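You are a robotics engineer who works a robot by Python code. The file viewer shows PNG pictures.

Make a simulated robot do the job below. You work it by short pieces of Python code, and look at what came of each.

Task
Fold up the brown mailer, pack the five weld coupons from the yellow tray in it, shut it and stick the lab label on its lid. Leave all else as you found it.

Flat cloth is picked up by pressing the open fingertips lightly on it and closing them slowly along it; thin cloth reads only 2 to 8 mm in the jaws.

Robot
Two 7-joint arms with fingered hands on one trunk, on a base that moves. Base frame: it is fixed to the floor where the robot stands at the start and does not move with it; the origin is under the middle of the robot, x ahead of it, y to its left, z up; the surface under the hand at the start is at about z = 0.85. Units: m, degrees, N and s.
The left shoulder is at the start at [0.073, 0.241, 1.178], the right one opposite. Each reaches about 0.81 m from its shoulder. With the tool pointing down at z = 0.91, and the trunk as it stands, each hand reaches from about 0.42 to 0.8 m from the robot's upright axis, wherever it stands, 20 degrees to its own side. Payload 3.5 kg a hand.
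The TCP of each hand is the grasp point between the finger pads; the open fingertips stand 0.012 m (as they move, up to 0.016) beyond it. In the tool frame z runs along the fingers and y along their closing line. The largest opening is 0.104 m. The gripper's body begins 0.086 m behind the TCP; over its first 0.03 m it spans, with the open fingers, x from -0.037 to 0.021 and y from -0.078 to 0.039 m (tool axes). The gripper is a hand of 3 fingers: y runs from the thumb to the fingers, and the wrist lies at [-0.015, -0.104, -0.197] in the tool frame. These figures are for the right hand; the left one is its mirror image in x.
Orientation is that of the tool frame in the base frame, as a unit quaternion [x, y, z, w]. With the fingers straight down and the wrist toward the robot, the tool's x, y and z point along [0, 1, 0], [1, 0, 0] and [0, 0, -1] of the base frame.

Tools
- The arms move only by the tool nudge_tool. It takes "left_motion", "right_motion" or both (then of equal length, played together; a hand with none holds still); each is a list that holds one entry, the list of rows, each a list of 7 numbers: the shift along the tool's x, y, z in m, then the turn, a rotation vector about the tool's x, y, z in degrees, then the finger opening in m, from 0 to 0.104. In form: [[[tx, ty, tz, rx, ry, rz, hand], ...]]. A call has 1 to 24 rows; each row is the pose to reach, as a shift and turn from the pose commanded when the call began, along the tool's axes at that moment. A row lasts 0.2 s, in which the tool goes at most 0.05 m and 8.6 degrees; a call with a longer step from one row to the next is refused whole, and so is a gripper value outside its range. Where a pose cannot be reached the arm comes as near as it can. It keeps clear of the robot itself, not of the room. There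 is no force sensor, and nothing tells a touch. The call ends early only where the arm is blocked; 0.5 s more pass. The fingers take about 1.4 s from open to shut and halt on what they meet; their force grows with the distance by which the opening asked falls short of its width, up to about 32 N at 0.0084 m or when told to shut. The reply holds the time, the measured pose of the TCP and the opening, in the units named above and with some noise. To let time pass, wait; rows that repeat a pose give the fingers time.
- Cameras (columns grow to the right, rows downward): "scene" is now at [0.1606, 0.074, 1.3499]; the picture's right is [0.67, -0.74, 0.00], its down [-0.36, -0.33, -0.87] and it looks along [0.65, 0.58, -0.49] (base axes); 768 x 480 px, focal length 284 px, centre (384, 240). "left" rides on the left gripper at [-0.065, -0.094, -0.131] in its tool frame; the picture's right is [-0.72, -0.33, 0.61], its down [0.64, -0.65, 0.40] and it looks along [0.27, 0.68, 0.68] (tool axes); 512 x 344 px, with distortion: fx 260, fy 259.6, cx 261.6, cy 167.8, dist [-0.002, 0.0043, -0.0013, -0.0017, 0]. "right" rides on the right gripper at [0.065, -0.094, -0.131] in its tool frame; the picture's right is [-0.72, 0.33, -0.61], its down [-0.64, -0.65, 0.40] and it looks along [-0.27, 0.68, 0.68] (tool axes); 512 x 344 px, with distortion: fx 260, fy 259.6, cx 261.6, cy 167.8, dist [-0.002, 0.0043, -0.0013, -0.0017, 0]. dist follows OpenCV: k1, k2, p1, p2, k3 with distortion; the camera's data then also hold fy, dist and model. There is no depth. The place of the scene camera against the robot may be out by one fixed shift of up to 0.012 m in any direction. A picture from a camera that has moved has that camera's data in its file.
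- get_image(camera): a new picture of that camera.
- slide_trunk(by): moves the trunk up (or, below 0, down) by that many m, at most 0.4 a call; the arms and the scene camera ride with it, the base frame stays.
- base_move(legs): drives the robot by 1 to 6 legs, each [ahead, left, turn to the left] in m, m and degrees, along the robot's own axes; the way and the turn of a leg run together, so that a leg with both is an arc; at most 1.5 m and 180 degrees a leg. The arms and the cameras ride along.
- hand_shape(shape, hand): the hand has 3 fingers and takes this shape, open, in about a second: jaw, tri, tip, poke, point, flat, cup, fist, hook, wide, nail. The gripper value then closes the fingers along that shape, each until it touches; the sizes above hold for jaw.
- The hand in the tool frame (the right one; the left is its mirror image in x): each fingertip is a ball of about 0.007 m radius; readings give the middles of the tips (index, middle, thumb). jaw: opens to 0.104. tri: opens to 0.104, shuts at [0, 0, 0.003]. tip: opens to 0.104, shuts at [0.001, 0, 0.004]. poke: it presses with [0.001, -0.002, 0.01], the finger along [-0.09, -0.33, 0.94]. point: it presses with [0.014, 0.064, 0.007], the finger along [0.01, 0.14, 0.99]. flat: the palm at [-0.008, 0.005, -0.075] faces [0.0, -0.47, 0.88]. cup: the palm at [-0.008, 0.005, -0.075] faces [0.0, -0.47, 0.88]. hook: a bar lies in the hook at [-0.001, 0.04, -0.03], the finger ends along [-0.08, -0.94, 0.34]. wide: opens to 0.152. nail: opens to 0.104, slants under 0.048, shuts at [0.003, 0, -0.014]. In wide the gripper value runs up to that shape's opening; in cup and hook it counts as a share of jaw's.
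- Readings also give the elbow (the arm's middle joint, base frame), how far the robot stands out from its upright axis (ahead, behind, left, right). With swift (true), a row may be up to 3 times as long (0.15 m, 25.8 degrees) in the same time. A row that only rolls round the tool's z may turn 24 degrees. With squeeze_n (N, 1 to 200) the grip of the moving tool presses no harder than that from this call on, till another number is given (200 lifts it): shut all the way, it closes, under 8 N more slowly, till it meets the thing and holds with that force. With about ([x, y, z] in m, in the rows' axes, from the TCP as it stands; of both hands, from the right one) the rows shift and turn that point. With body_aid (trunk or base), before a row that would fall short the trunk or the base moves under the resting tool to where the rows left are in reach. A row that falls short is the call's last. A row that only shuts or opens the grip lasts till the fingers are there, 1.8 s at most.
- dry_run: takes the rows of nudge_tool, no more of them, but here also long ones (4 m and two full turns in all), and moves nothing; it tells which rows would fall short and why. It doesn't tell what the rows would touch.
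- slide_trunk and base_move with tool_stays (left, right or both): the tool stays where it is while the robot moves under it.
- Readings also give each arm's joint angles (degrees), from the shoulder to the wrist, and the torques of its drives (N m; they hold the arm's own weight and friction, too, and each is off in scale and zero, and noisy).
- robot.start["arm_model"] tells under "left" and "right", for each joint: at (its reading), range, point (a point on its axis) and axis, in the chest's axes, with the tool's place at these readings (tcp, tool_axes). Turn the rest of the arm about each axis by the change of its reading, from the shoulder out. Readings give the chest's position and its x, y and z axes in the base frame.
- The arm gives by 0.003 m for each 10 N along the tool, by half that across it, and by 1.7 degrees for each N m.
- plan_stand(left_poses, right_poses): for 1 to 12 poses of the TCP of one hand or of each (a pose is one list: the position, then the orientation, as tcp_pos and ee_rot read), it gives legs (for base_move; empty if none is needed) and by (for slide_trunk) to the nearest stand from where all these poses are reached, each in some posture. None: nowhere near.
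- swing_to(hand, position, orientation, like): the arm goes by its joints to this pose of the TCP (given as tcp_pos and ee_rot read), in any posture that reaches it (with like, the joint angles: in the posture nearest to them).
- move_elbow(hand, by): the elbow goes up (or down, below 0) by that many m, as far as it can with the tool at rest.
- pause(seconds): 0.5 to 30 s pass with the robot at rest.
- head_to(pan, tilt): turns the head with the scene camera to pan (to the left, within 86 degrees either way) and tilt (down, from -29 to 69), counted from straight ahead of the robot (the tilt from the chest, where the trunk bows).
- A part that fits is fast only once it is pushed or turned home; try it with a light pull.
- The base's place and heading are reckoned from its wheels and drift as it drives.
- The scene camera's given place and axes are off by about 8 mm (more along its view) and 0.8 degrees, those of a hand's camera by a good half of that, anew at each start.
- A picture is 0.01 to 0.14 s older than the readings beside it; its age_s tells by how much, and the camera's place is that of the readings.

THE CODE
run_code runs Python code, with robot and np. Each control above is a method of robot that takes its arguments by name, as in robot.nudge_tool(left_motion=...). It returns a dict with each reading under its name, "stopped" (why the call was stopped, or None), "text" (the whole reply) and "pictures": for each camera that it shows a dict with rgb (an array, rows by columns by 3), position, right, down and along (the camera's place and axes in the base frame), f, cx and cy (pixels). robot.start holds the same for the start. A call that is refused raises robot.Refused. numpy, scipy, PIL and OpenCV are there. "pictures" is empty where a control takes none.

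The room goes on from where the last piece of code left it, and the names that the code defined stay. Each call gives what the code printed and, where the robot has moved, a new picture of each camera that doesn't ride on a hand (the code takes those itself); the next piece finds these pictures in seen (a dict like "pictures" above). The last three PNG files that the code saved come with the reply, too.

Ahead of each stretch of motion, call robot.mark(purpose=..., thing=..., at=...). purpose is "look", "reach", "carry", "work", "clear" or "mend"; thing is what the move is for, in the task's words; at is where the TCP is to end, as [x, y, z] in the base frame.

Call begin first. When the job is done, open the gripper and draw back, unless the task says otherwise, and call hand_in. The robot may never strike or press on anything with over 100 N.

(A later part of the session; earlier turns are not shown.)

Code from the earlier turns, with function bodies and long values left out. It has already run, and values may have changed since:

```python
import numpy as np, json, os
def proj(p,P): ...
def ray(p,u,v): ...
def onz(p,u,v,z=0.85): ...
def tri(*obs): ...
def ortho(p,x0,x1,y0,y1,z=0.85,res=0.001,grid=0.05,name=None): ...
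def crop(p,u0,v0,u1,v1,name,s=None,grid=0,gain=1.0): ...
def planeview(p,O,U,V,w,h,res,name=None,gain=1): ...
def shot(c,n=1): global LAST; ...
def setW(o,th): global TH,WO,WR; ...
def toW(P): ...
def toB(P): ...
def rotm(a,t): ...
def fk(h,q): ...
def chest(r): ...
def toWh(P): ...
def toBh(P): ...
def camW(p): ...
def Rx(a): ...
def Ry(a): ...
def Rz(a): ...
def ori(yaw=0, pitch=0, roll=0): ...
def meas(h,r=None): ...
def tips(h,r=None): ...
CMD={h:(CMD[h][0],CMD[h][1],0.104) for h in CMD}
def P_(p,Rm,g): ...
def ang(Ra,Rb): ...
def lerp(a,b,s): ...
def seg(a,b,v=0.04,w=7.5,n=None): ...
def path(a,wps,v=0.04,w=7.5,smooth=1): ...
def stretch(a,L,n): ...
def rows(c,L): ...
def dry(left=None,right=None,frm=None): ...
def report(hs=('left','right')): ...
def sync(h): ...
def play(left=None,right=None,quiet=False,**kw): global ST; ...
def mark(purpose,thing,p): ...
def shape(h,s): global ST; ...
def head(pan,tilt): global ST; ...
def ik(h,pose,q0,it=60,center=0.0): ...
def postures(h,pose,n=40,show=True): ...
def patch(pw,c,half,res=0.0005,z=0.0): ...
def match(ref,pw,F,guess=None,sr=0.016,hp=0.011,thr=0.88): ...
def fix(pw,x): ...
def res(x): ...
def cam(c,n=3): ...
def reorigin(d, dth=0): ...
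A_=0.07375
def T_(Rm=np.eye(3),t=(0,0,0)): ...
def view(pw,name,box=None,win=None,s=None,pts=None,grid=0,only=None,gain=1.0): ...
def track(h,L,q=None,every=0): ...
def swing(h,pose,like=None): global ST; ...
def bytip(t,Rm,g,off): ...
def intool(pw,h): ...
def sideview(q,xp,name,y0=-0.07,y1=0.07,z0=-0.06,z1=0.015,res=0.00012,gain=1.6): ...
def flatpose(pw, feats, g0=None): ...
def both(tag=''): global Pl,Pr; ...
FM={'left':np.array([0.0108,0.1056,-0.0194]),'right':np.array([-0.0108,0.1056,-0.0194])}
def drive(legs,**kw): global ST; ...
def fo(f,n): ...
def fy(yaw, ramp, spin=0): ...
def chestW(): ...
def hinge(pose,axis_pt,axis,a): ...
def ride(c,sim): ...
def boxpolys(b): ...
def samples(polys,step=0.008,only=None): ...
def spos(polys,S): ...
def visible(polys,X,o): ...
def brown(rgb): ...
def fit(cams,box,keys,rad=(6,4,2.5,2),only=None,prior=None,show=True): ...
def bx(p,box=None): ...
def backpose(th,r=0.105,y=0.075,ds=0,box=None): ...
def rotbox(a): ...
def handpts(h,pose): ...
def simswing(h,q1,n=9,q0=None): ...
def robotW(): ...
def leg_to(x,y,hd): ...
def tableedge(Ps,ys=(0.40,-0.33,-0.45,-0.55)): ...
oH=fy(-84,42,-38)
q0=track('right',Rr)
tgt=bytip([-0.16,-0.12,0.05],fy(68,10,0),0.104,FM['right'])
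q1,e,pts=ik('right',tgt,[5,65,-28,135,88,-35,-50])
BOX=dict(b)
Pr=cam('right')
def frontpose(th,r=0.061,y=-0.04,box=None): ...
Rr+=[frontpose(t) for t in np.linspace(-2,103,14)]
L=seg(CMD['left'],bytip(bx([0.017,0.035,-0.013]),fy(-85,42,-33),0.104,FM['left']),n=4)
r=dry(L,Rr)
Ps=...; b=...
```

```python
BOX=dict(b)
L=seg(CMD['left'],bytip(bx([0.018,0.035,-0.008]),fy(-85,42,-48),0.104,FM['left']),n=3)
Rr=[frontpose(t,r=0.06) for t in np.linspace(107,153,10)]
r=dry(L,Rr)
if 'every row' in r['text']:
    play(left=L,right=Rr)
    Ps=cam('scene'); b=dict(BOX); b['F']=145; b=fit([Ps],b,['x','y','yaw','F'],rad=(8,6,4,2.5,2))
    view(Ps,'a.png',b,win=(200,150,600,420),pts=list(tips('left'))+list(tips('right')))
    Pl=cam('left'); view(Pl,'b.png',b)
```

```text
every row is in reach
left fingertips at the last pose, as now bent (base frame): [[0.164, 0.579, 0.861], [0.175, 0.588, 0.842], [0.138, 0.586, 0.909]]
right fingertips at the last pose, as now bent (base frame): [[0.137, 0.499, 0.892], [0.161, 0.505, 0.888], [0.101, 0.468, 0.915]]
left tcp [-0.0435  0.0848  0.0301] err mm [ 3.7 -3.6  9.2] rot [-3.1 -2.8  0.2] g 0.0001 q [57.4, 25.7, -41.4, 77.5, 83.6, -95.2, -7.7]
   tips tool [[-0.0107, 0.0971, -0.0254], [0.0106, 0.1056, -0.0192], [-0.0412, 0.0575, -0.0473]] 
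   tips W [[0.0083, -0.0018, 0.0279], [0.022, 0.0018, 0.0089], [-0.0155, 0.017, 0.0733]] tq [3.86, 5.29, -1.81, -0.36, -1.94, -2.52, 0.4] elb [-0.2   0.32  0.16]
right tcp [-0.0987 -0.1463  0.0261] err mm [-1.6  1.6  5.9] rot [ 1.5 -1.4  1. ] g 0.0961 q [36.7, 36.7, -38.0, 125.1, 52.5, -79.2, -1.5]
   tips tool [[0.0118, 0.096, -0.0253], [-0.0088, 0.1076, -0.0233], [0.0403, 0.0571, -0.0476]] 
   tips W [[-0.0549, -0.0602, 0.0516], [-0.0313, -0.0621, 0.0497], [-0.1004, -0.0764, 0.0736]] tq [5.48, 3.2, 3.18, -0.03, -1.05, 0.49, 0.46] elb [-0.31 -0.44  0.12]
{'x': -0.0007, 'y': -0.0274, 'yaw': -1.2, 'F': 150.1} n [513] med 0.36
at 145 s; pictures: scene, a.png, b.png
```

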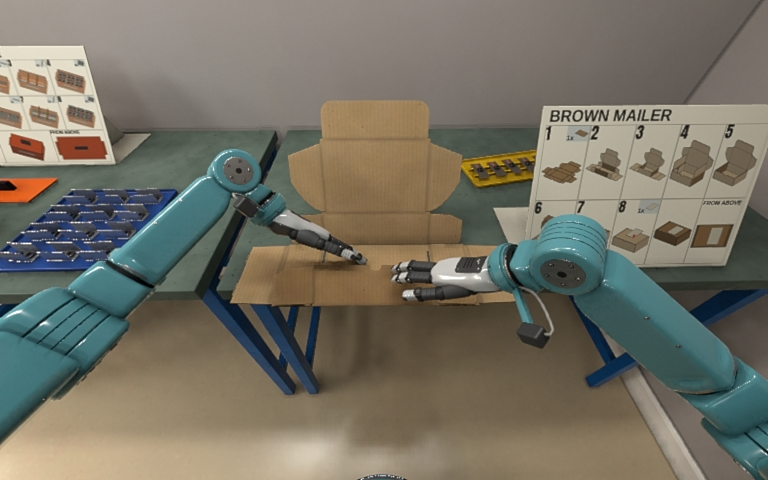

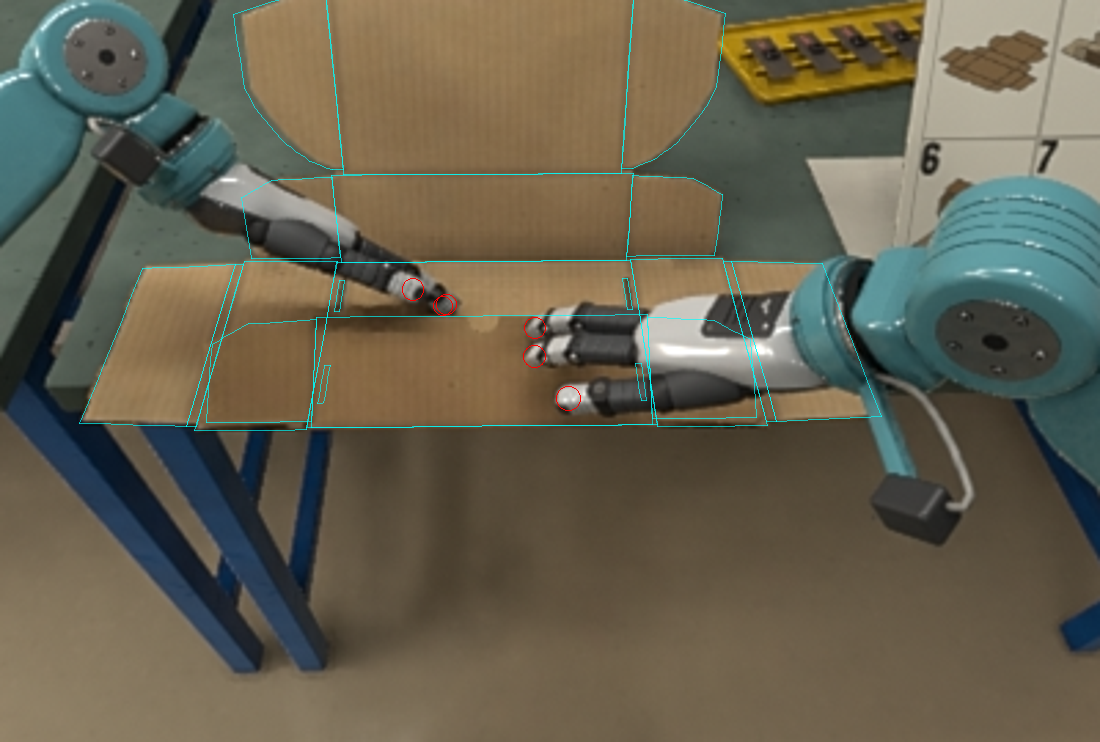

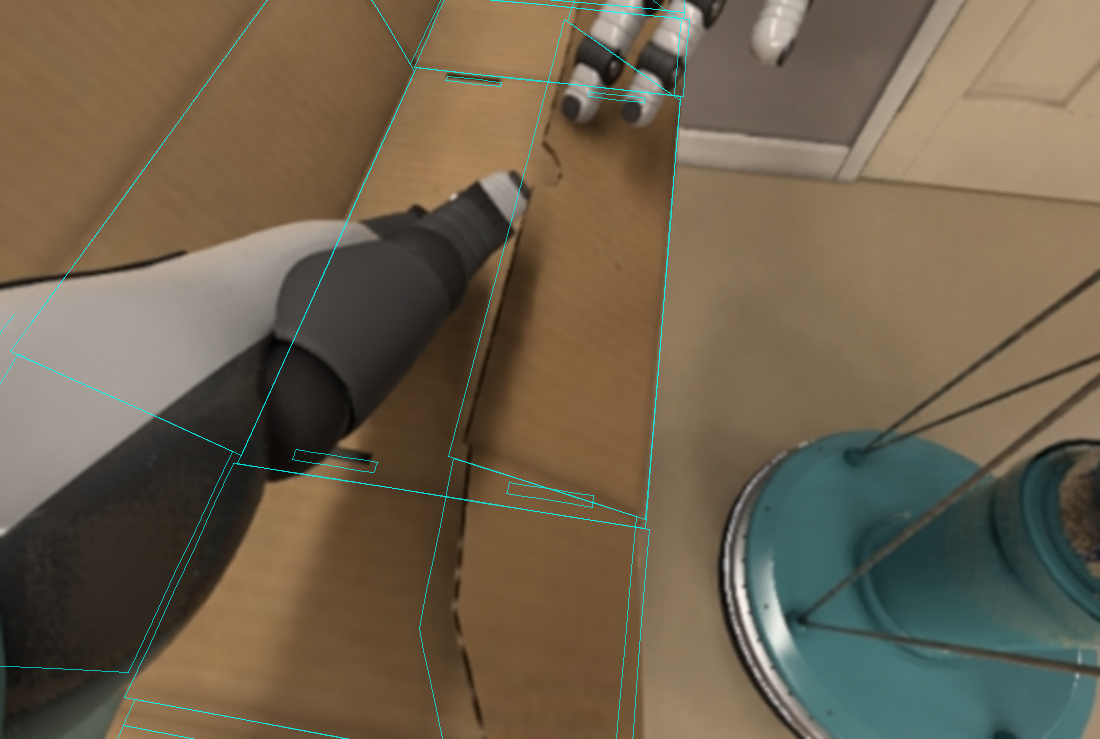

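```python
ST=robot.pause(seconds=4.0)
mark("clear","front wall of the brown mailer",frontpose(58)[0])
Rr=[frontpose(t,r=0.06) for t in np.r_[np.linspace(144,100,6),np.linspace(94,58,8)]]
play(right=Rr)
Ps=cam('scene'); Pl=cam('left'); Pr=cam('right'); b=dict(BOX); b['F']=78; b=fit([Ps],b,['x','y','yaw','F'],rad=(12,8,6,4,2.5,2))
view(Ps,'a.png',b,win=(200,150,600,420),pts=list(tips('left'))+list(tips('right')))
view(Pl,'b.png',b)
```

```text
right tcp [-0.1701 -0.1421 -0.0051] err mm [ 0.5  0.1 -0.2] rot [0.1 0.1 0. ] g 0.0961 q [7.9, 49.9, -29.6, 134.6, 56.6, -46.3, -17.3]
   tips tool [[0.0118, 0.096, -0.0253], [-0.011, 0.1064, -0.0186], [0.0403, 0.0571, -0.0476]] 
   tips W [[-0.1406, -0.0635, 0.0493], [-0.1149, -0.0639, 0.0462], [-0.1867, -0.0885, 0.0582]] tq [3.53, 4.34, 2.6, 5.41, 0.26, 0.85, 0.12] elb [-0.43 -0.49  0.12]
{'x': -0.0014, 'y': -0.0279, 'yaw': -1.2, 'F': 79.4} n [625] med 0.44
at 152 s; pictures: scene, a.png, b.png
```

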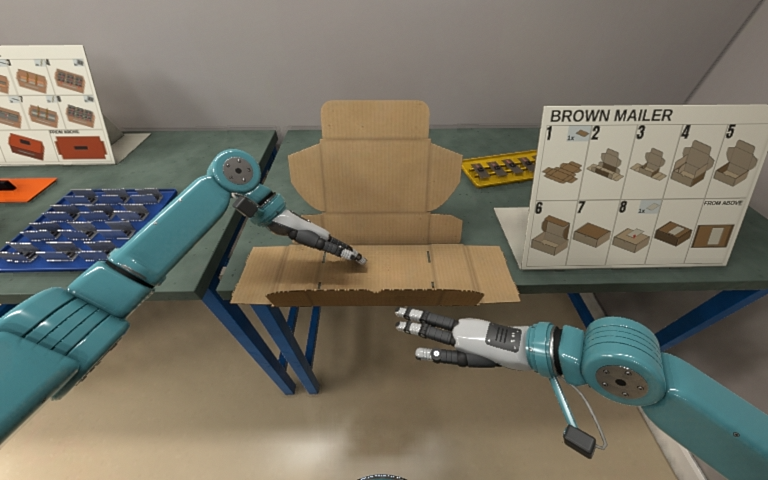

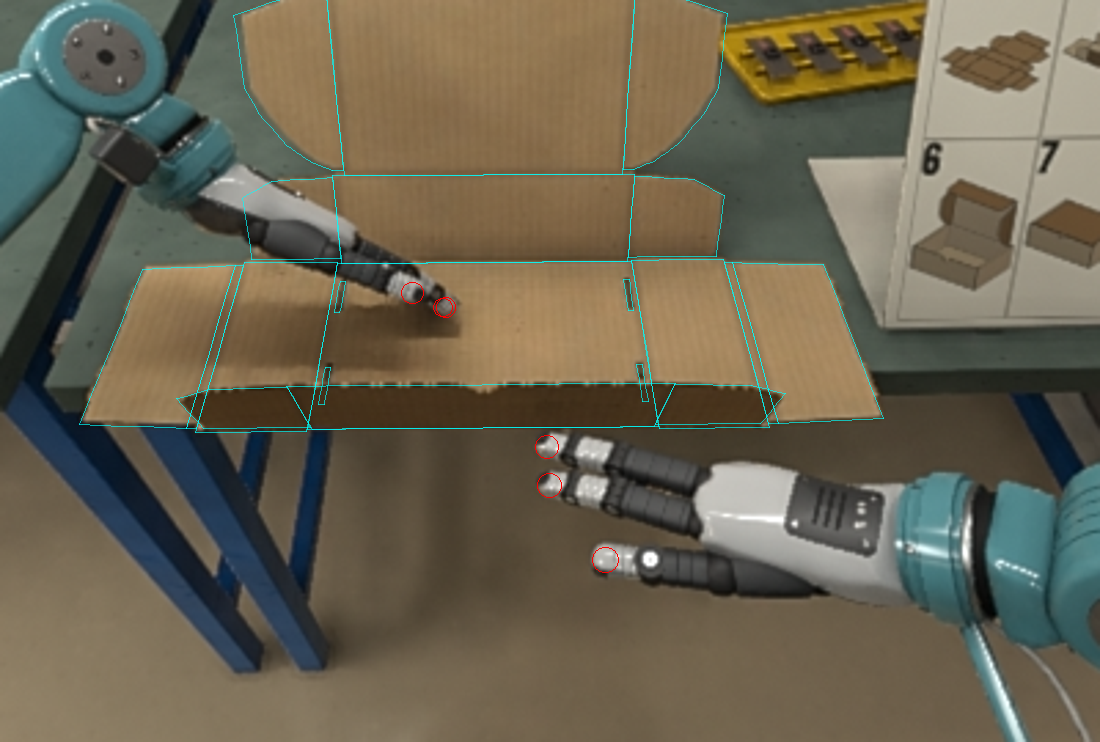

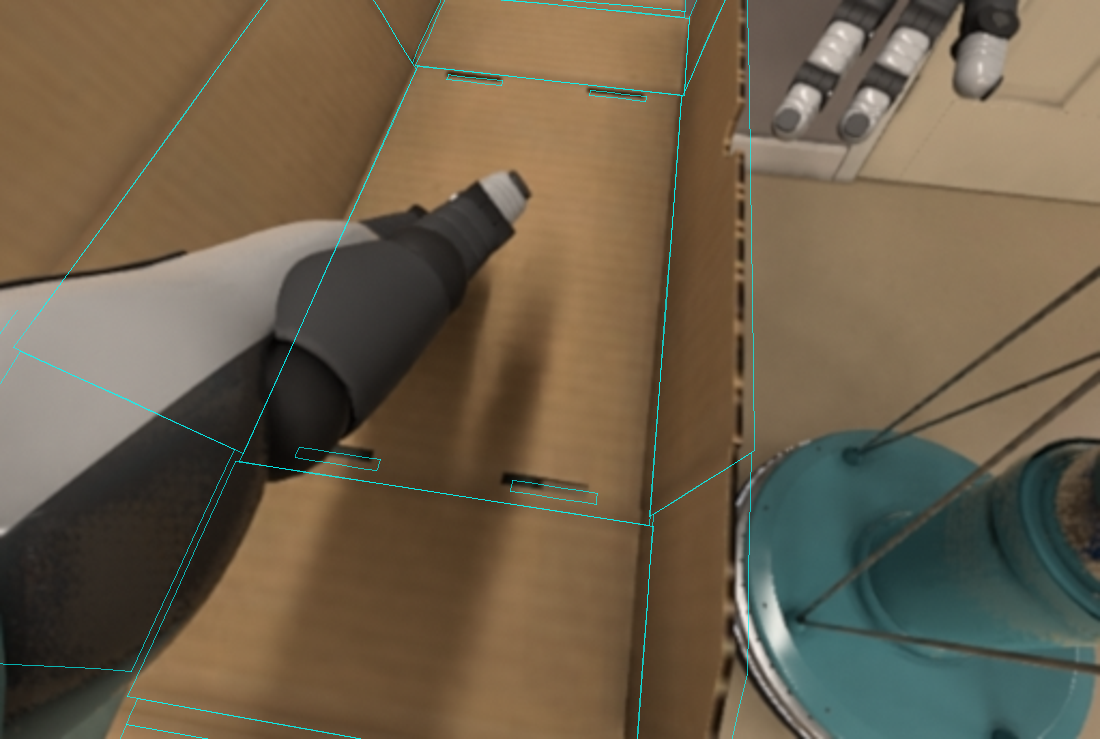

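```python
BOX=dict(b)
def ftips(h):
    s=1 if h=='right' else -1
    return np.array([[0.0118*s,0.096,-0.0253],[-0.0109*s,0.106,-0.0195],[0.0403*s,0.0571,-0.0476]])
def earpose(h,wall,phi,Rm,a=0.042,r=0.048,wa=None,gap=0.0085):
    side='R' if h=='right' else 'L'; k='e'+wall+side
    b=dict(BOX); b[k]=phi
    w0=BOX[wall]; c=np.cos(np.radians(phi)); b[wall]=wa if wa is not None else w0+(6*c if c>0 else 10*c)*min(1,max(phi,0)/15)
    P=boxpolys(b)[k]; ua=(P[1]-P[0])/np.linalg.norm(P[1]-P[0]); ur=(P[4]-P[0])/np.linalg.norm(P[4]-P[0])
    n=np.cross(ua,ur)*(1 if (wall=='F')==(side=='L') else -1)
    p0=P[0]+ua*(a-0.004)+ur*r
    T=ftips(h)[:2]@Rm.T
    w=np.clip((phi-60)/60,0,1); w=w if wall=='F' else 1-w
    p=p0-(w*T[0]+(1-w)*T[1]); p=p+n*(gap-((p+T-p0)@n).min())
    return (p,Rm,0.104),n
oE=fy(84,66,0)
for phi in(-15,0,45,90,130,157):
    ps,n=earpose('right','F',phi,oE); print(phi,np.round(n,2),np.round(ps[0]+ftips('right')@oE.T,3).tolist())
for phi in(-15,0,45,90,130,157):
    ps,n=earpose('right','B',phi,oE); print(phi,np.round(n,2),np.round(ps[0]+ftips('right')@oE.T,3).tolist())
Rr=path(CMD['right'],[earpose('right','F',-18,oE)[0]],w=8.2)+[earpose('right','F',p,oE)[0] for p in np.linspace(-6,157,15)]
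q=track('right',Rr,every=4)
track('right',[earpose('right','B',p,oE)[0] for p in np.linspace(157,-18,15)],q,every=4)
```

```text
-15 [-0.94  0.28 -0.18] [[-0.129, -0.185, 0.049], [-0.106, -0.183, 0.038], [-0.159, -0.199, 0.091]]
0 [-0.98  0.02 -0.18] [[-0.117, -0.189, 0.051], [-0.094, -0.187, 0.041], [-0.148, -0.203, 0.093]]
45 [-0.72 -0.69 -0.08] [[-0.078, -0.182, 0.056], [-0.055, -0.18, 0.046], [-0.108, -0.196, 0.098]]
90 [-0.02 -1.   -0.  ] [[-0.05, -0.151, 0.056], [-0.027, -0.149, 0.046], [-0.08, -0.165, 0.098]]
130 [ 0.6  -0.78  0.19] [[-0.049, -0.116, 0.053], [-0.026, -0.114, 0.043], [-0.079, -0.13, 0.095]]
157 [ 0.86 -0.41  0.31] [[-0.066, -0.099, 0.049], [-0.043, -0.097, 0.039], [-0.096, -0.113, 0.091]]
-15 [ 0.91  0.24 -0.35] [[0.103, -0.187, 0.033], [0.126, -0.186, 0.022], [0.073, -0.201, 0.074]]
0 [ 0.93 -0.02 -0.36] [[0.092, -0.191, 0.037], [0.115, -0.189, 0.026], [0.062, -0.205, 0.078]]
45 [ 0.66 -0.72 -0.2 ] [[0.055, -0.182, 0.049], [0.078, -0.18, 0.038], [0.024, -0.196, 0.091]]
90 [-0.02 -1.   -0.  ] [[0.029, -0.153, 0.063], [0.052, -0.151, 0.052], [-0.002, -0.167, 0.104]]
130 [-0.59 -0.75  0.3 ] [[0.029, -0.12, 0.068], [0.052, -0.118, 0.058], [-0.001, -0.134, 0.11]]
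157 [-0.8  -0.37  0.46] [[0.046, -0.104, 0.061], [0.069, -0.102, 0.05], [0.016, -0.118, 0.103]]
   0 [ 16  51 -31 136  59 -57 -15] 0.0001 elb [-0.4  -0.49  0.13] wr [-0.22 -0.29  0.18]
   4 [ 46  47 -40 129  70 -95 -15] 0.0 elb [-0.3  -0.48  0.17] wr [-0.15 -0.27  0.27]
   8 [  64   42  -50  119   73 -115  -22] 0.0002 elb [-0.25 -0.46  0.2 ] wr [-0.1  -0.24  0.31]
   12 [  68   37  -52  108   71 -114  -28] 0.0002 elb [-0.23 -0.44  0.21] wr [-0.06 -0.24  0.31]
   16 [  71   30  -54   99   68 -114  -29] 0.0 elb [-0.2  -0.41  0.22] wr [-0.03 -0.21  0.32]
   20 [  72   24  -56   97   66 -114  -26] 0.0001 elb [-0.19 -0.38  0.21] wr [-0.03 -0.17  0.31]
right end [  71   23  -57  100   66 -115  -22] worst 0.0002 margin 0.0 elb [-0.19 -0.37  0.21] wr [-0.04 -0.15  0.31]
   0 [  82   12  -59   63   62 -106  -44] 0.0002 elb [-0.16 -0.32  0.26] wr [ 0.07 -0.16  0.32]
   4 [  80   20  -57   74   64 -110  -41] 0.0002 elb [-0.17 -0.36  0.25] wr [ 0.05 -0.19  0.33]
   8 [  80   21  -58   66   63 -106  -50] 0.0 elb [-0.17 -0.36  0.25] wr [ 0.07 -0.23  0.31]
   12 [  84   16  -59   48   61 -100  -60] 0.0 elb [-0.16 -0.34  0.27] wr [ 0.11 -0.25  0.3 ]
right end [ 88   8 -60  30  59 -95 -68] worst 0.0002 margin 5.1 elb [-0.15 -0.3   0.28] wr [ 0.13 -0.24  0.29]
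at 152 s; pictures: none, as the robot has not moved
```

```python
oE=fy(84,62,0)
mark("work","right front ear of the brown mailer",earpose('right','F',157,oE)[0][0])
pre=earpose('right','F',-20,oE)[0]
Rr=path(CMD['right'],[bytip([-0.125,-0.14,0.045],fy(75,40),0.104,FM['right']),pre],w=8.2)+[earpose('right','F',p,oE)[0] for p in np.linspace(-8,157,15)]
print(len(Rr))
r=dry(None,Rr)
if 'every row' in r['text']:
    play(right=Rr)
    Ps=cam('scene'); Pl=cam('left'); Pr=cam('right'); b=dict(BOX); b.update(F=70,eFR=155); b=fit([Ps],b,['x','y','yaw','F','eFR'],rad=(8,6,4,2.5,2))
    view(Ps,'a.png',b,win=(200,150,600,420),pts=list(tips('right')))
    view(Pr,'b.png',b,pts=list(tips('right')))
```

```text
23
every row is in reach
right fingertips at the last pose, as now bent (base frame): [[0.138, 0.459, 0.899], [0.158, 0.47, 0.888], [0.116, 0.432, 0.939]]
right tcp [-0.0625 -0.1929  0.0815] err mm [ 1.4  0.6 -0.4] rot [-0.1 -0.3 -0.1] g 0.0 q [78.2, 30.1, -68.1, 101.6, 75.5, -101.3, -19.5]
   tips tool [[0.011, 0.0988, -0.0256], [-0.011, 0.1056, -0.0208], [0.0403, 0.0571, -0.0476]] 
   tips W [[-0.063, -0.096, 0.0474], [-0.0408, -0.0954, 0.0398], [-0.0947, -0.115, 0.0888]] tq [9.16, 0.15, 5.79, 1.31, 0.36, 0.06, -0.12] elb [-0.19 -0.4   0.24]
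{'x': -0.0014, 'y': -0.0281, 'yaw': -1.0, 'F': 69.9, 'eFR': 156.8} n [565] med 0.39
at 157 s; pictures: scene, a.png, b.png
```

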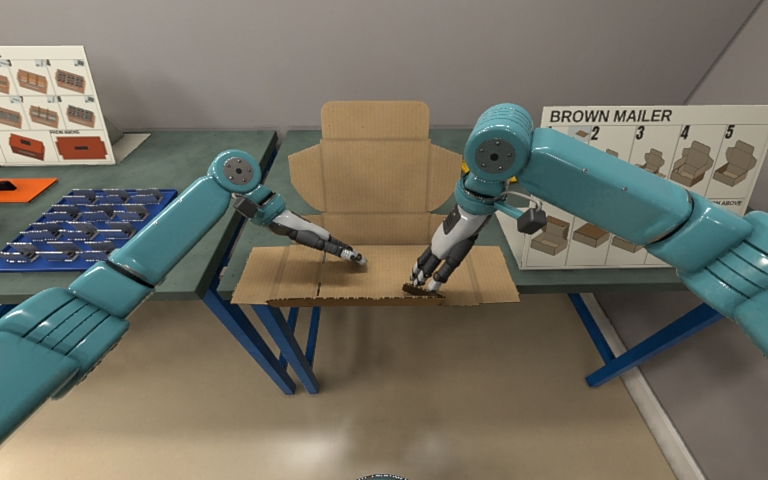

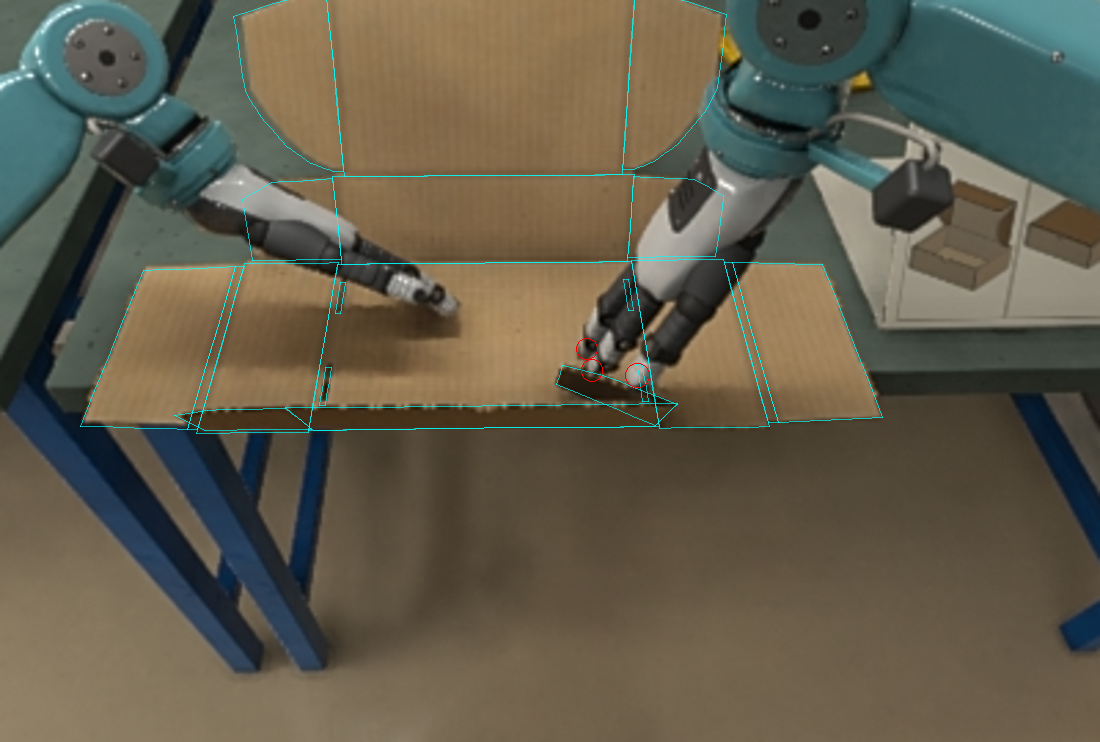

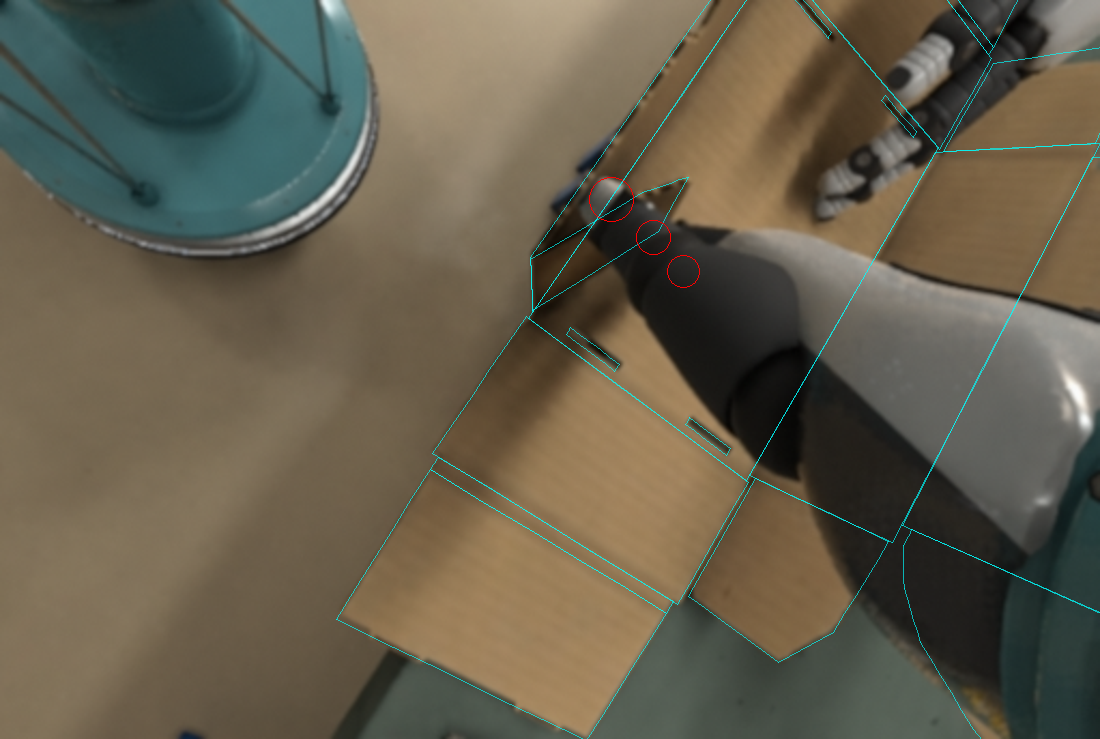

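```python
BTL=onz(Ps,544.3,106,0.27); BBL=onz(Ps,526,267.5,0.0); print(BTL,BBL)
def boarddist(P):
    P=np.atleast_2d(P); u=(BTL-BBL); u[1]=0; l=np.linalg.norm(u); u/=l
    d=P-BBL; s=np.clip(d@u,0,l); Q=BBL+s[:,None]*u; Q[:,1]=np.minimum(P[:,1],max(BTL[1],BBL[1]))
    return np.linalg.norm(P-Q,axis=1)
def boardcheck(L,q=None,h='right'):
    q=q if q is not None else ST[h+'_joint angles']; m=[9,9,9,9]
    for ps in L:
        q,e,pts=ik(h,ps,q); H=handpts(h,ps)
        fa=pts[3]+(pts[5]-pts[3])*np.linspace(0,1,8)[:,None]; hd=H[3]+(H[0]-H[3])*np.linspace(0,1,8)[:,None]
        m=np.minimum(m,[boarddist(pts[5])[0],boarddist(fa).min(),boarddist(hd).min(),boarddist(H[2])[0]])
    print('board clearance wrist,forearm,hand,cam',np.round(m,3))
BOX.update(x=b['x'],y=b['y'],yaw=b['yaw'])
oB=fy(66,70,0)
Rr=[earpose('right','F',p,oE)[0] for p in np.linspace(143,66,7)]
Rr+=path(Rr[-1],[bytip([0.05,-0.228,0.04],oB,0.104,FM['right']),bytip([0.128,-0.228,0.03],oB,0.104,FM['right']),earpose('right','B',-12,oB,r=0.054)[0]],v=0.03,smooth=0)
R2=[earpose('right','B',p,lerp((np.zeros(3),oB,0),(np.zeros(3),fy(80,66),0),np.clip(p/90,0,1))[1],a=0.04,r=np.interp(p,[0,60],[0.054,0.048]))[0] for p in np.linspace(-2,157,15)]
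for ps in Rr[8:]+R2[:6]: print(np.round(ps[0]+ftips('right')@ps[1].T,3).tolist())
track('right',Rr+R2); boardcheck(Rr+R2); r=dry(None,Rr+R2)
```

```text
[ 0.13428304 -0.31348646  0.27      ] [ 0.00414428 -0.33445954  0.        ]
[[-0.002, -0.204, 0.053], [0.02, -0.207, 0.042], [-0.034, -0.21, 0.095]]
[[0.028, -0.222, 0.051], [0.05, -0.228, 0.04], [-0.004, -0.223, 0.093]]
[[0.054, -0.222, 0.047], [0.076, -0.228, 0.036], [0.022, -0.223, 0.09]]
[[0.08, -0.222, 0.044], [0.102, -0.228, 0.033], [0.048, -0.223, 0.087]]
[[0.106, -0.222, 0.041], [0.128, -0.228, 0.03], [0.074, -0.223, 0.083]]
[[0.103, -0.194, 0.033], [0.125, -0.2, 0.022], [0.071, -0.196, 0.076]]
[[0.094, -0.197, 0.034], [0.116, -0.203, 0.023], [0.062, -0.198, 0.077]]
[[0.081, -0.197, 0.039], [0.104, -0.202, 0.028], [0.049, -0.199, 0.082]]
[[0.07, -0.194, 0.042], [0.093, -0.199, 0.031], [0.038, -0.198, 0.085]]
[[0.062, -0.19, 0.045], [0.084, -0.194, 0.034], [0.03, -0.195, 0.087]]
[[0.054, -0.184, 0.047], [0.077, -0.187, 0.036], [0.023, -0.191, 0.089]]
[[0.049, -0.177, 0.049], [0.072, -0.179, 0.039], [0.017, -0.185, 0.091]]
right end [  87   15  -70   65   72 -101  -36] worst 0.0002 margin 10.3 elb [-0.15 -0.33  0.28] wr [ 0.06 -0.16  0.32]
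board clearance wrist,forearm,hand,cam [0.062 0.062 0.056 0.098]
every row is in reach
right fingertips at the last pose, as now bent (base frame): [[0.242, 0.5, 0.909], [0.263, 0.508, 0.899], [0.218, 0.475, 0.95]]
at 157 s; pictures: scene
```

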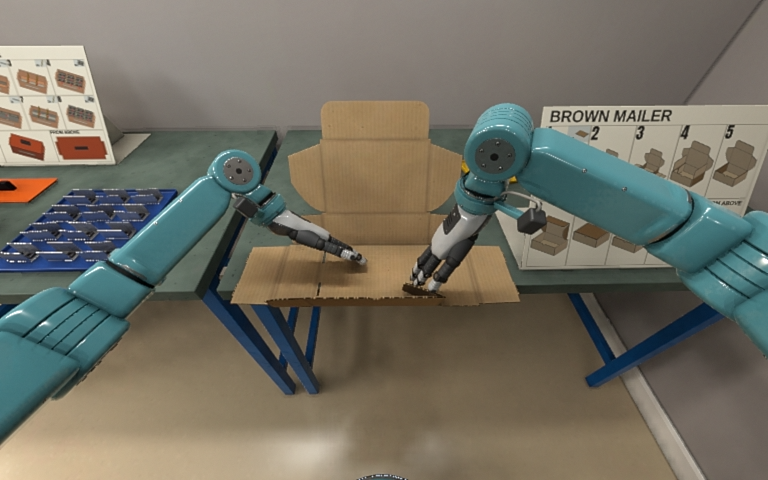

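```python
BTL=onz(Ps,544.3,106,0.258)
mark("work","right back ear of the brown mailer",R2[-1][0])
play(right=Rr,quiet=True)
Ps=cam('scene'); b=dict(BOX); b.update(F=76,eFR=88); b=fit([Ps],b,['F','eFR'],rad=(8,6,4,2.5,2))
view(Ps,'b.png',b,win=(200,60,600,360),pts=list(tips('right')))
BOX.update(F=b['F'],eFR=b['eFR'])
play(right=R2)
Ps=cam('scene'); Pl=cam('left'); Pr=cam('right'); b=dict(BOX); b.update(B=60,eBR=155); b=fit([Ps],b,['x','y','yaw','B','eBR'],rad=(8,6,4,2.5,2))
view(Ps,'a.png',b,win=(200,60,600,360),pts=list(tips('right')))
view(Pl,'c.png',b,pts=list(tips('right')))
```

```text
{'F': 69.6, 'eFR': 79.9} n [627] med 0.47
right tcp [ 0.0409 -0.194   0.0977] err mm [-0.1  0.  -0.8] rot [-0.2 -0.   0.1] g 0.0 q [86.6, 15.2, -69.6, 65.0, 71.4, -101.2, -36.2]
   tips tool [[0.0117, 0.0966, -0.0249], [-0.0102, 0.1077, -0.0209], [0.0403, 0.0571, -0.0476]] 
   tips W [[0.0451, -0.1019, 0.0578], [0.0678, -0.0995, 0.0478], [0.014, -0.1139, 0.1]] tq [11.99, 0.1, 4.93, 2.16, 0.14, 0.16, 0.04] elb [-0.15 -0.33  0.28]
{'x': -0.0018, 'y': -0.0279, 'yaw': -1.2, 'B': 54.2, 'eBR': 131.0} n [629] med 0.45
at 164 s; pictures: scene, b.png, a.png, c.png
```

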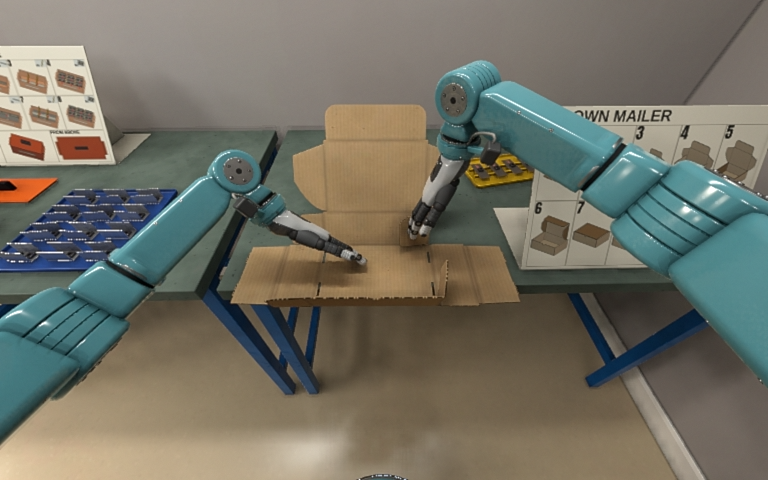

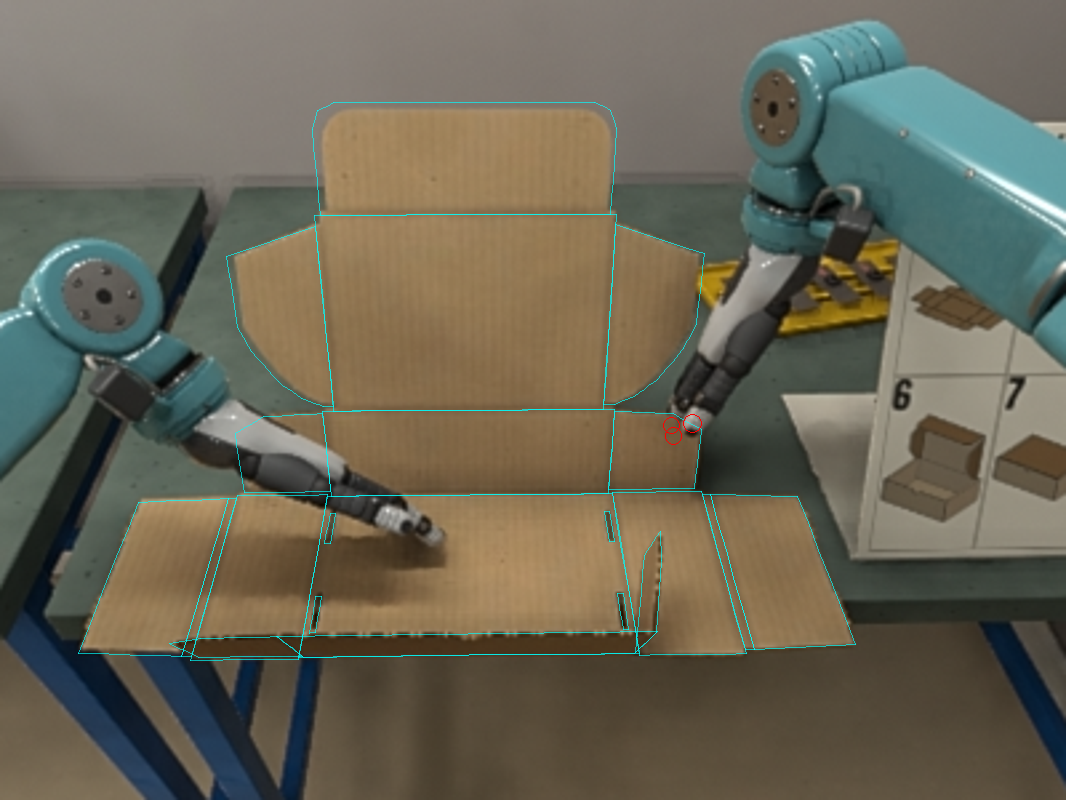

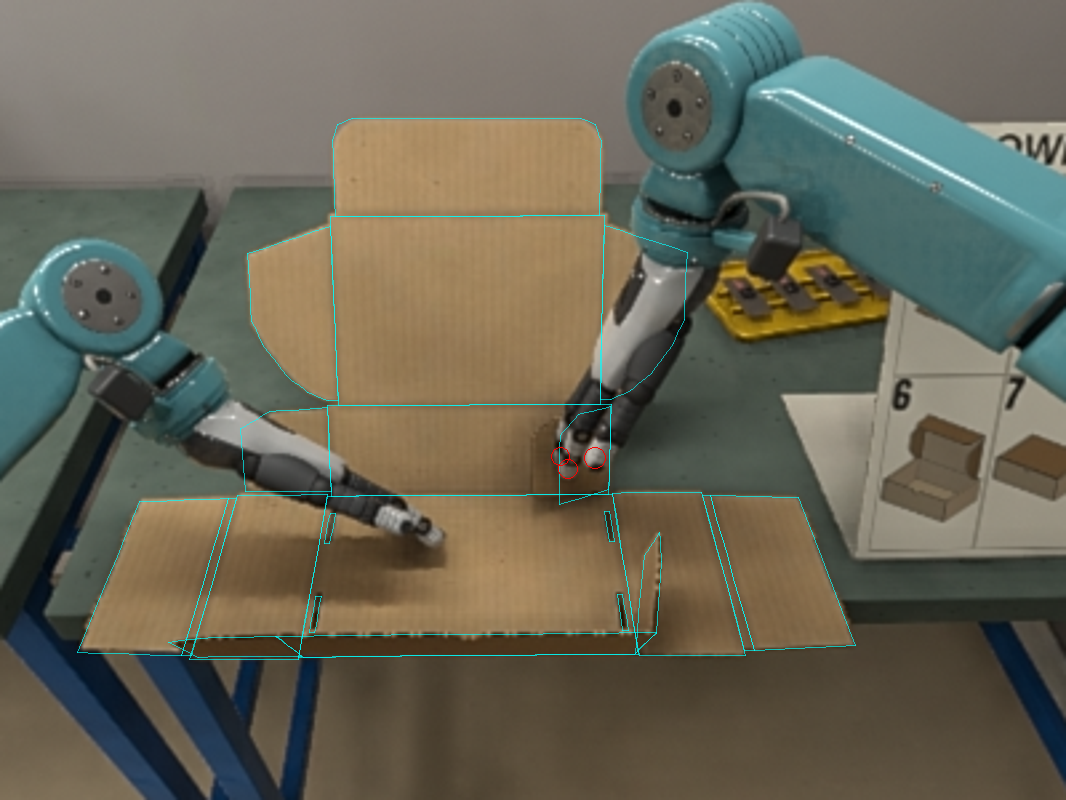

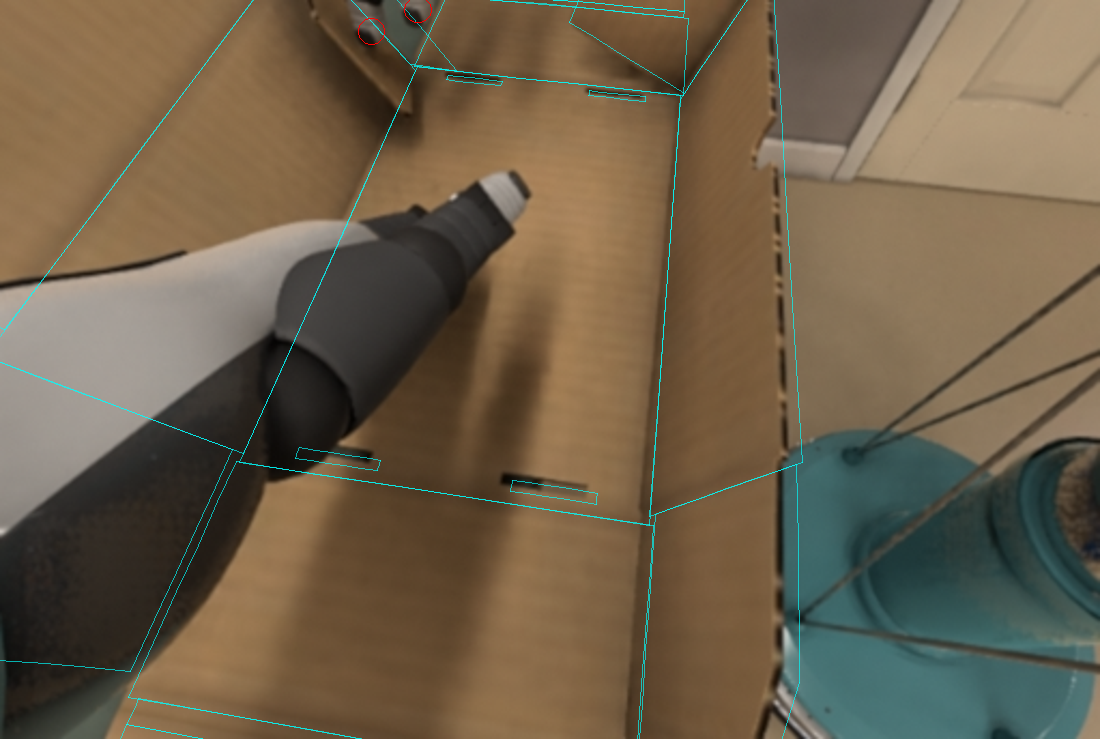

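```python
import inspect
report()
print(BOX)
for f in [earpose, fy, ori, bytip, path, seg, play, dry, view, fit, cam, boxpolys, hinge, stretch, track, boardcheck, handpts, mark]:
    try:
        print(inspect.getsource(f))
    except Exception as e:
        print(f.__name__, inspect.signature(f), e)
```

```text
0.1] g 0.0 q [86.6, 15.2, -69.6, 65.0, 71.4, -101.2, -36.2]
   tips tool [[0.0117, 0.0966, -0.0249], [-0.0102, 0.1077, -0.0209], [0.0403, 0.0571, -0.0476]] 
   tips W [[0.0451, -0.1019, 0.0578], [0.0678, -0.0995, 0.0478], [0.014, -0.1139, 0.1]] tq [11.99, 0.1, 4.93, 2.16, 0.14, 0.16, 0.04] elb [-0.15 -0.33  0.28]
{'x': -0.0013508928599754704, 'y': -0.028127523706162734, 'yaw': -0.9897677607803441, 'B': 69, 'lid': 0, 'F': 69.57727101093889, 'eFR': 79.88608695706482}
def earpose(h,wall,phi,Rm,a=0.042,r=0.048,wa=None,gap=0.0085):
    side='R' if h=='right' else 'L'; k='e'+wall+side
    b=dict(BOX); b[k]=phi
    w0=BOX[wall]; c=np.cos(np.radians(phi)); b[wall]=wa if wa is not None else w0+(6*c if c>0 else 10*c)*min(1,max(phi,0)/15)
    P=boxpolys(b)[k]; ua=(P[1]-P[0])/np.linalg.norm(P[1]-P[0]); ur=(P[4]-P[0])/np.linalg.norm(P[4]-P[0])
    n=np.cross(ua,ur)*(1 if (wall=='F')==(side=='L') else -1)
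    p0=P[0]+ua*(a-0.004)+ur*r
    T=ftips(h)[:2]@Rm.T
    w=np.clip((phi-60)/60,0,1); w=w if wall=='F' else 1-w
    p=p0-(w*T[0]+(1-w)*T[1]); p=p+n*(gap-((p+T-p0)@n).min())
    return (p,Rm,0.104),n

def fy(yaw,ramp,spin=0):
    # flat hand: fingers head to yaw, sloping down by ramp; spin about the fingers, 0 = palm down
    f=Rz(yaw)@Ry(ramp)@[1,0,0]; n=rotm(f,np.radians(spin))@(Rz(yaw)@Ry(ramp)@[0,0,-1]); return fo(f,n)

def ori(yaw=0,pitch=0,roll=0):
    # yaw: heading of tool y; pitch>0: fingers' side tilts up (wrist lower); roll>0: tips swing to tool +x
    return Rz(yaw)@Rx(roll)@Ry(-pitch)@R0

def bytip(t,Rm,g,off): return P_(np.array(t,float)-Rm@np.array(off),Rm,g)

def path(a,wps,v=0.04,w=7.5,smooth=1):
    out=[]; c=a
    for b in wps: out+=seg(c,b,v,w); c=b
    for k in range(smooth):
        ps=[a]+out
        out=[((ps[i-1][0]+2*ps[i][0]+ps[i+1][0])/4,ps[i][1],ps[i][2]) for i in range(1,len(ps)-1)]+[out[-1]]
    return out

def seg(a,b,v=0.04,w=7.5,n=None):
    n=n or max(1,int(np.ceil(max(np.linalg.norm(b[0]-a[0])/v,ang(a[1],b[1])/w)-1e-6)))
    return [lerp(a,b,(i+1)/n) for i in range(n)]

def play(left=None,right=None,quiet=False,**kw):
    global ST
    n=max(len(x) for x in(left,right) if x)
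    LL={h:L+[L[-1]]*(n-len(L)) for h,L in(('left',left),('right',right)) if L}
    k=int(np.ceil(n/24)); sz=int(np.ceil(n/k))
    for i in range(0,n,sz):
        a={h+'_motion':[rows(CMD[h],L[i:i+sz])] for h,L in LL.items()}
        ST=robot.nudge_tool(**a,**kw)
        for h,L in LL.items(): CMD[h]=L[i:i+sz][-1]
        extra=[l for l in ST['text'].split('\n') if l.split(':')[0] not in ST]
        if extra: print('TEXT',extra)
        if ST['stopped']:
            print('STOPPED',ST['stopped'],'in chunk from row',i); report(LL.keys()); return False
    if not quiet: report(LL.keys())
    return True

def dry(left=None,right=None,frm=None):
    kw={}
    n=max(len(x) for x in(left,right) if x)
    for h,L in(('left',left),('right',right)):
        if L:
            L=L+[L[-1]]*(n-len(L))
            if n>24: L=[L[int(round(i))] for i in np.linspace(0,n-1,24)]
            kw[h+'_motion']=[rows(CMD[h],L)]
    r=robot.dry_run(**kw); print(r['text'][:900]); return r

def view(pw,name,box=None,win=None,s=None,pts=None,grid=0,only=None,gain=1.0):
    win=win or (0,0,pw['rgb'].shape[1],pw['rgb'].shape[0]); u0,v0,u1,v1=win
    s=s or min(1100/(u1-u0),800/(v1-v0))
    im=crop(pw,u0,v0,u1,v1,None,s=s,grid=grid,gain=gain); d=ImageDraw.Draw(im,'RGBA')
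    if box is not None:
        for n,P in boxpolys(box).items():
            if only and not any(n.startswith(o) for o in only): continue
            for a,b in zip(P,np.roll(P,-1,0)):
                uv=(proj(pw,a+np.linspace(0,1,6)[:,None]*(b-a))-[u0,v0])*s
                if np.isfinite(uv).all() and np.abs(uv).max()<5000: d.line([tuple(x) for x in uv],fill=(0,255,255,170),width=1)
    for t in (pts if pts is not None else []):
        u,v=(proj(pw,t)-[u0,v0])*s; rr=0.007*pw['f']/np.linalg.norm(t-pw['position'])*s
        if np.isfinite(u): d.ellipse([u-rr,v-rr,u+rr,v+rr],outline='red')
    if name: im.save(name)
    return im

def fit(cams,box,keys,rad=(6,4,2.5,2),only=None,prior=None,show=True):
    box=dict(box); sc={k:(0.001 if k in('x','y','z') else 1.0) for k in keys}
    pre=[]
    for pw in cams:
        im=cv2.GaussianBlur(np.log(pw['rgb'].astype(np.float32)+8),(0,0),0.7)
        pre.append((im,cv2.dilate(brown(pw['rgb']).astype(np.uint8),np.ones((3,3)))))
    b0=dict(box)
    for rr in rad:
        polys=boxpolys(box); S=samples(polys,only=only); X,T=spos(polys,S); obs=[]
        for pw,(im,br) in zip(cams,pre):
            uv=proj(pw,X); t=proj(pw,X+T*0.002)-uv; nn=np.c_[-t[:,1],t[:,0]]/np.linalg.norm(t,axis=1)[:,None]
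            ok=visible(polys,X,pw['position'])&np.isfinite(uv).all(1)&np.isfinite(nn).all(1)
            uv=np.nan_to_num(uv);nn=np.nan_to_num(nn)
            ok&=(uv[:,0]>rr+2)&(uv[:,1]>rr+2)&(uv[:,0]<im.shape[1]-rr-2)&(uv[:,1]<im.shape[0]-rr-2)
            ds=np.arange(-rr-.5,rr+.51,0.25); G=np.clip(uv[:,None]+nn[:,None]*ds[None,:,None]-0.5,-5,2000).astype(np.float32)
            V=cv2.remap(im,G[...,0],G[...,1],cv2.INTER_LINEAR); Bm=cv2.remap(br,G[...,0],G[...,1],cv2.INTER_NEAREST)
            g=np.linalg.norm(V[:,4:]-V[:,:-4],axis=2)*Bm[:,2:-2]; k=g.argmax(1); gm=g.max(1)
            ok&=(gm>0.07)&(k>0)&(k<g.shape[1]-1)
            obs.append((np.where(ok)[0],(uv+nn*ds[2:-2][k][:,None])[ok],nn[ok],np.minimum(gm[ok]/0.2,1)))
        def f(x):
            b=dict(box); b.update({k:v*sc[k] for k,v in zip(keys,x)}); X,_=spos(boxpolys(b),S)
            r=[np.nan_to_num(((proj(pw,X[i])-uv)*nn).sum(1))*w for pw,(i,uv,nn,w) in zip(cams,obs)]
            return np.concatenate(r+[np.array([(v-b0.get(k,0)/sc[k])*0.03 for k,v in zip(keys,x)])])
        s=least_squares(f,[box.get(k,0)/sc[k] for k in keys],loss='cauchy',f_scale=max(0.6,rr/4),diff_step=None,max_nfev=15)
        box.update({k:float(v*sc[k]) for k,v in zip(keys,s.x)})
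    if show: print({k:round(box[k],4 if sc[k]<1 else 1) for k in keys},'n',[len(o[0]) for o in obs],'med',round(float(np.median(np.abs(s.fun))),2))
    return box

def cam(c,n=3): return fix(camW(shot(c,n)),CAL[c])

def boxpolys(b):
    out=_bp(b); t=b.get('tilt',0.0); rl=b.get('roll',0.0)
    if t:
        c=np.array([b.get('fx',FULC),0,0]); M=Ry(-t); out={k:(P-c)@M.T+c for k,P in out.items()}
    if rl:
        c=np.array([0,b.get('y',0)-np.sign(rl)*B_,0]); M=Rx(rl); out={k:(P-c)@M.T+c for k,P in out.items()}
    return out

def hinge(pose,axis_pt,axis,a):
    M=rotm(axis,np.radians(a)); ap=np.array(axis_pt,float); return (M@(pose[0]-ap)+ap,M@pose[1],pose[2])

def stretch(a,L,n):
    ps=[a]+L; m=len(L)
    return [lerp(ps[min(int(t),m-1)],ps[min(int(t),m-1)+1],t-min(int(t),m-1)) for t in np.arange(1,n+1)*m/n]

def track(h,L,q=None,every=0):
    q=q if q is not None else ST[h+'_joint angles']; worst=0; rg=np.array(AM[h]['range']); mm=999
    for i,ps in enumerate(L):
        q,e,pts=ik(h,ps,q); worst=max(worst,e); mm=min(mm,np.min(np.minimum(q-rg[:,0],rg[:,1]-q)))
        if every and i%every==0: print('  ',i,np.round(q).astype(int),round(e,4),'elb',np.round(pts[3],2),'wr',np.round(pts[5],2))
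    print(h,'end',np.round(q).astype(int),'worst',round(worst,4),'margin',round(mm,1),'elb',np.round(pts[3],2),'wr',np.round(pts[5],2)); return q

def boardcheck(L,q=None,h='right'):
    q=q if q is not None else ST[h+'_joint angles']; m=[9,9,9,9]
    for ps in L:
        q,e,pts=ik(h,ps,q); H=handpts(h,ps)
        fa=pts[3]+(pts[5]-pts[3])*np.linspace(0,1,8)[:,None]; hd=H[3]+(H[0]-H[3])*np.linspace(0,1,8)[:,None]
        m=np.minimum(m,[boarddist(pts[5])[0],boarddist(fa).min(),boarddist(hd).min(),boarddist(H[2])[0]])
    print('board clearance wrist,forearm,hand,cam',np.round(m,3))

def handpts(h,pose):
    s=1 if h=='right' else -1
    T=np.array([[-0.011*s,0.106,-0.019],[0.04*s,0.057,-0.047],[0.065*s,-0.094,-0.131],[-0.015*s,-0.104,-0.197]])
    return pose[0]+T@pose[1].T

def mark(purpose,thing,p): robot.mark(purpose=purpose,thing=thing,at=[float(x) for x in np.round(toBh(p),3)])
at 164 s; pictures: none, as the robot has not moved
```

```python
report()
sc=cam('scene'); lc=cam('left'); rc=cam('right')
b=dict(BOX); b.update(eBR=152,B=56)
view(sc,'a.png',None,win=(200,100,600,400))
view(lc,'b.png',None,s=2)
view(rc,'c.png',None,s=2)
print(robotW())
```

```text
left tcp [-0.0443  0.0857  0.0283] err mm [ 3.  -2.7  7.4] rot [-3.2 -2.8 -0.1] g 0.0001 q [57.2, 25.7, -41.5, 77.3, 83.7, -95.2, -8.1]
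   tips tool [[-0.0107, 0.0971, -0.0254], [0.0106, 0.1061, -0.0206], [-0.0412, 0.0575, -0.0473]] 
   tips W [[0.0071, -0.0011, 0.0262], [0.022, 0.0021, 0.0081], [-0.0166, 0.0179, 0.0716]] tq [4.37, 4.51, -1.58, -0.43, -2.13, -2.06, 0.51] elb [-0.2   0.32  0.16]
right tcp [ 0.0409 -0.194   0.0977] err mm [-0.1  0.  -0.8] rot [-0.2 -0.   0.1] g 0.0 q [86.6, 15.2, -69.6, 65.0, 71.4, -101.2, -36.2]
   tips tool [[0.0117, 0.0966, -0.0249], [-0.0102, 0.1077, -0.0209], [0.0403, 0.0571, -0.0476]] 
   tips W [[0.0451, -0.1019, 0.0578], [0.0678, -0.0995, 0.0478], [0.014, -0.1139, 0.1]] tq [11.99, 0.1, 4.93, 2.16, 0.14, 0.16, 0.04] elb [-0.15 -0.33  0.28]
(np.float64(-0.5088022788597113), np.float64(-0.02413550321324267), np.float64(-1.7899999999999991))
at 164 s; pictures: a.png, b.png, c.png
```

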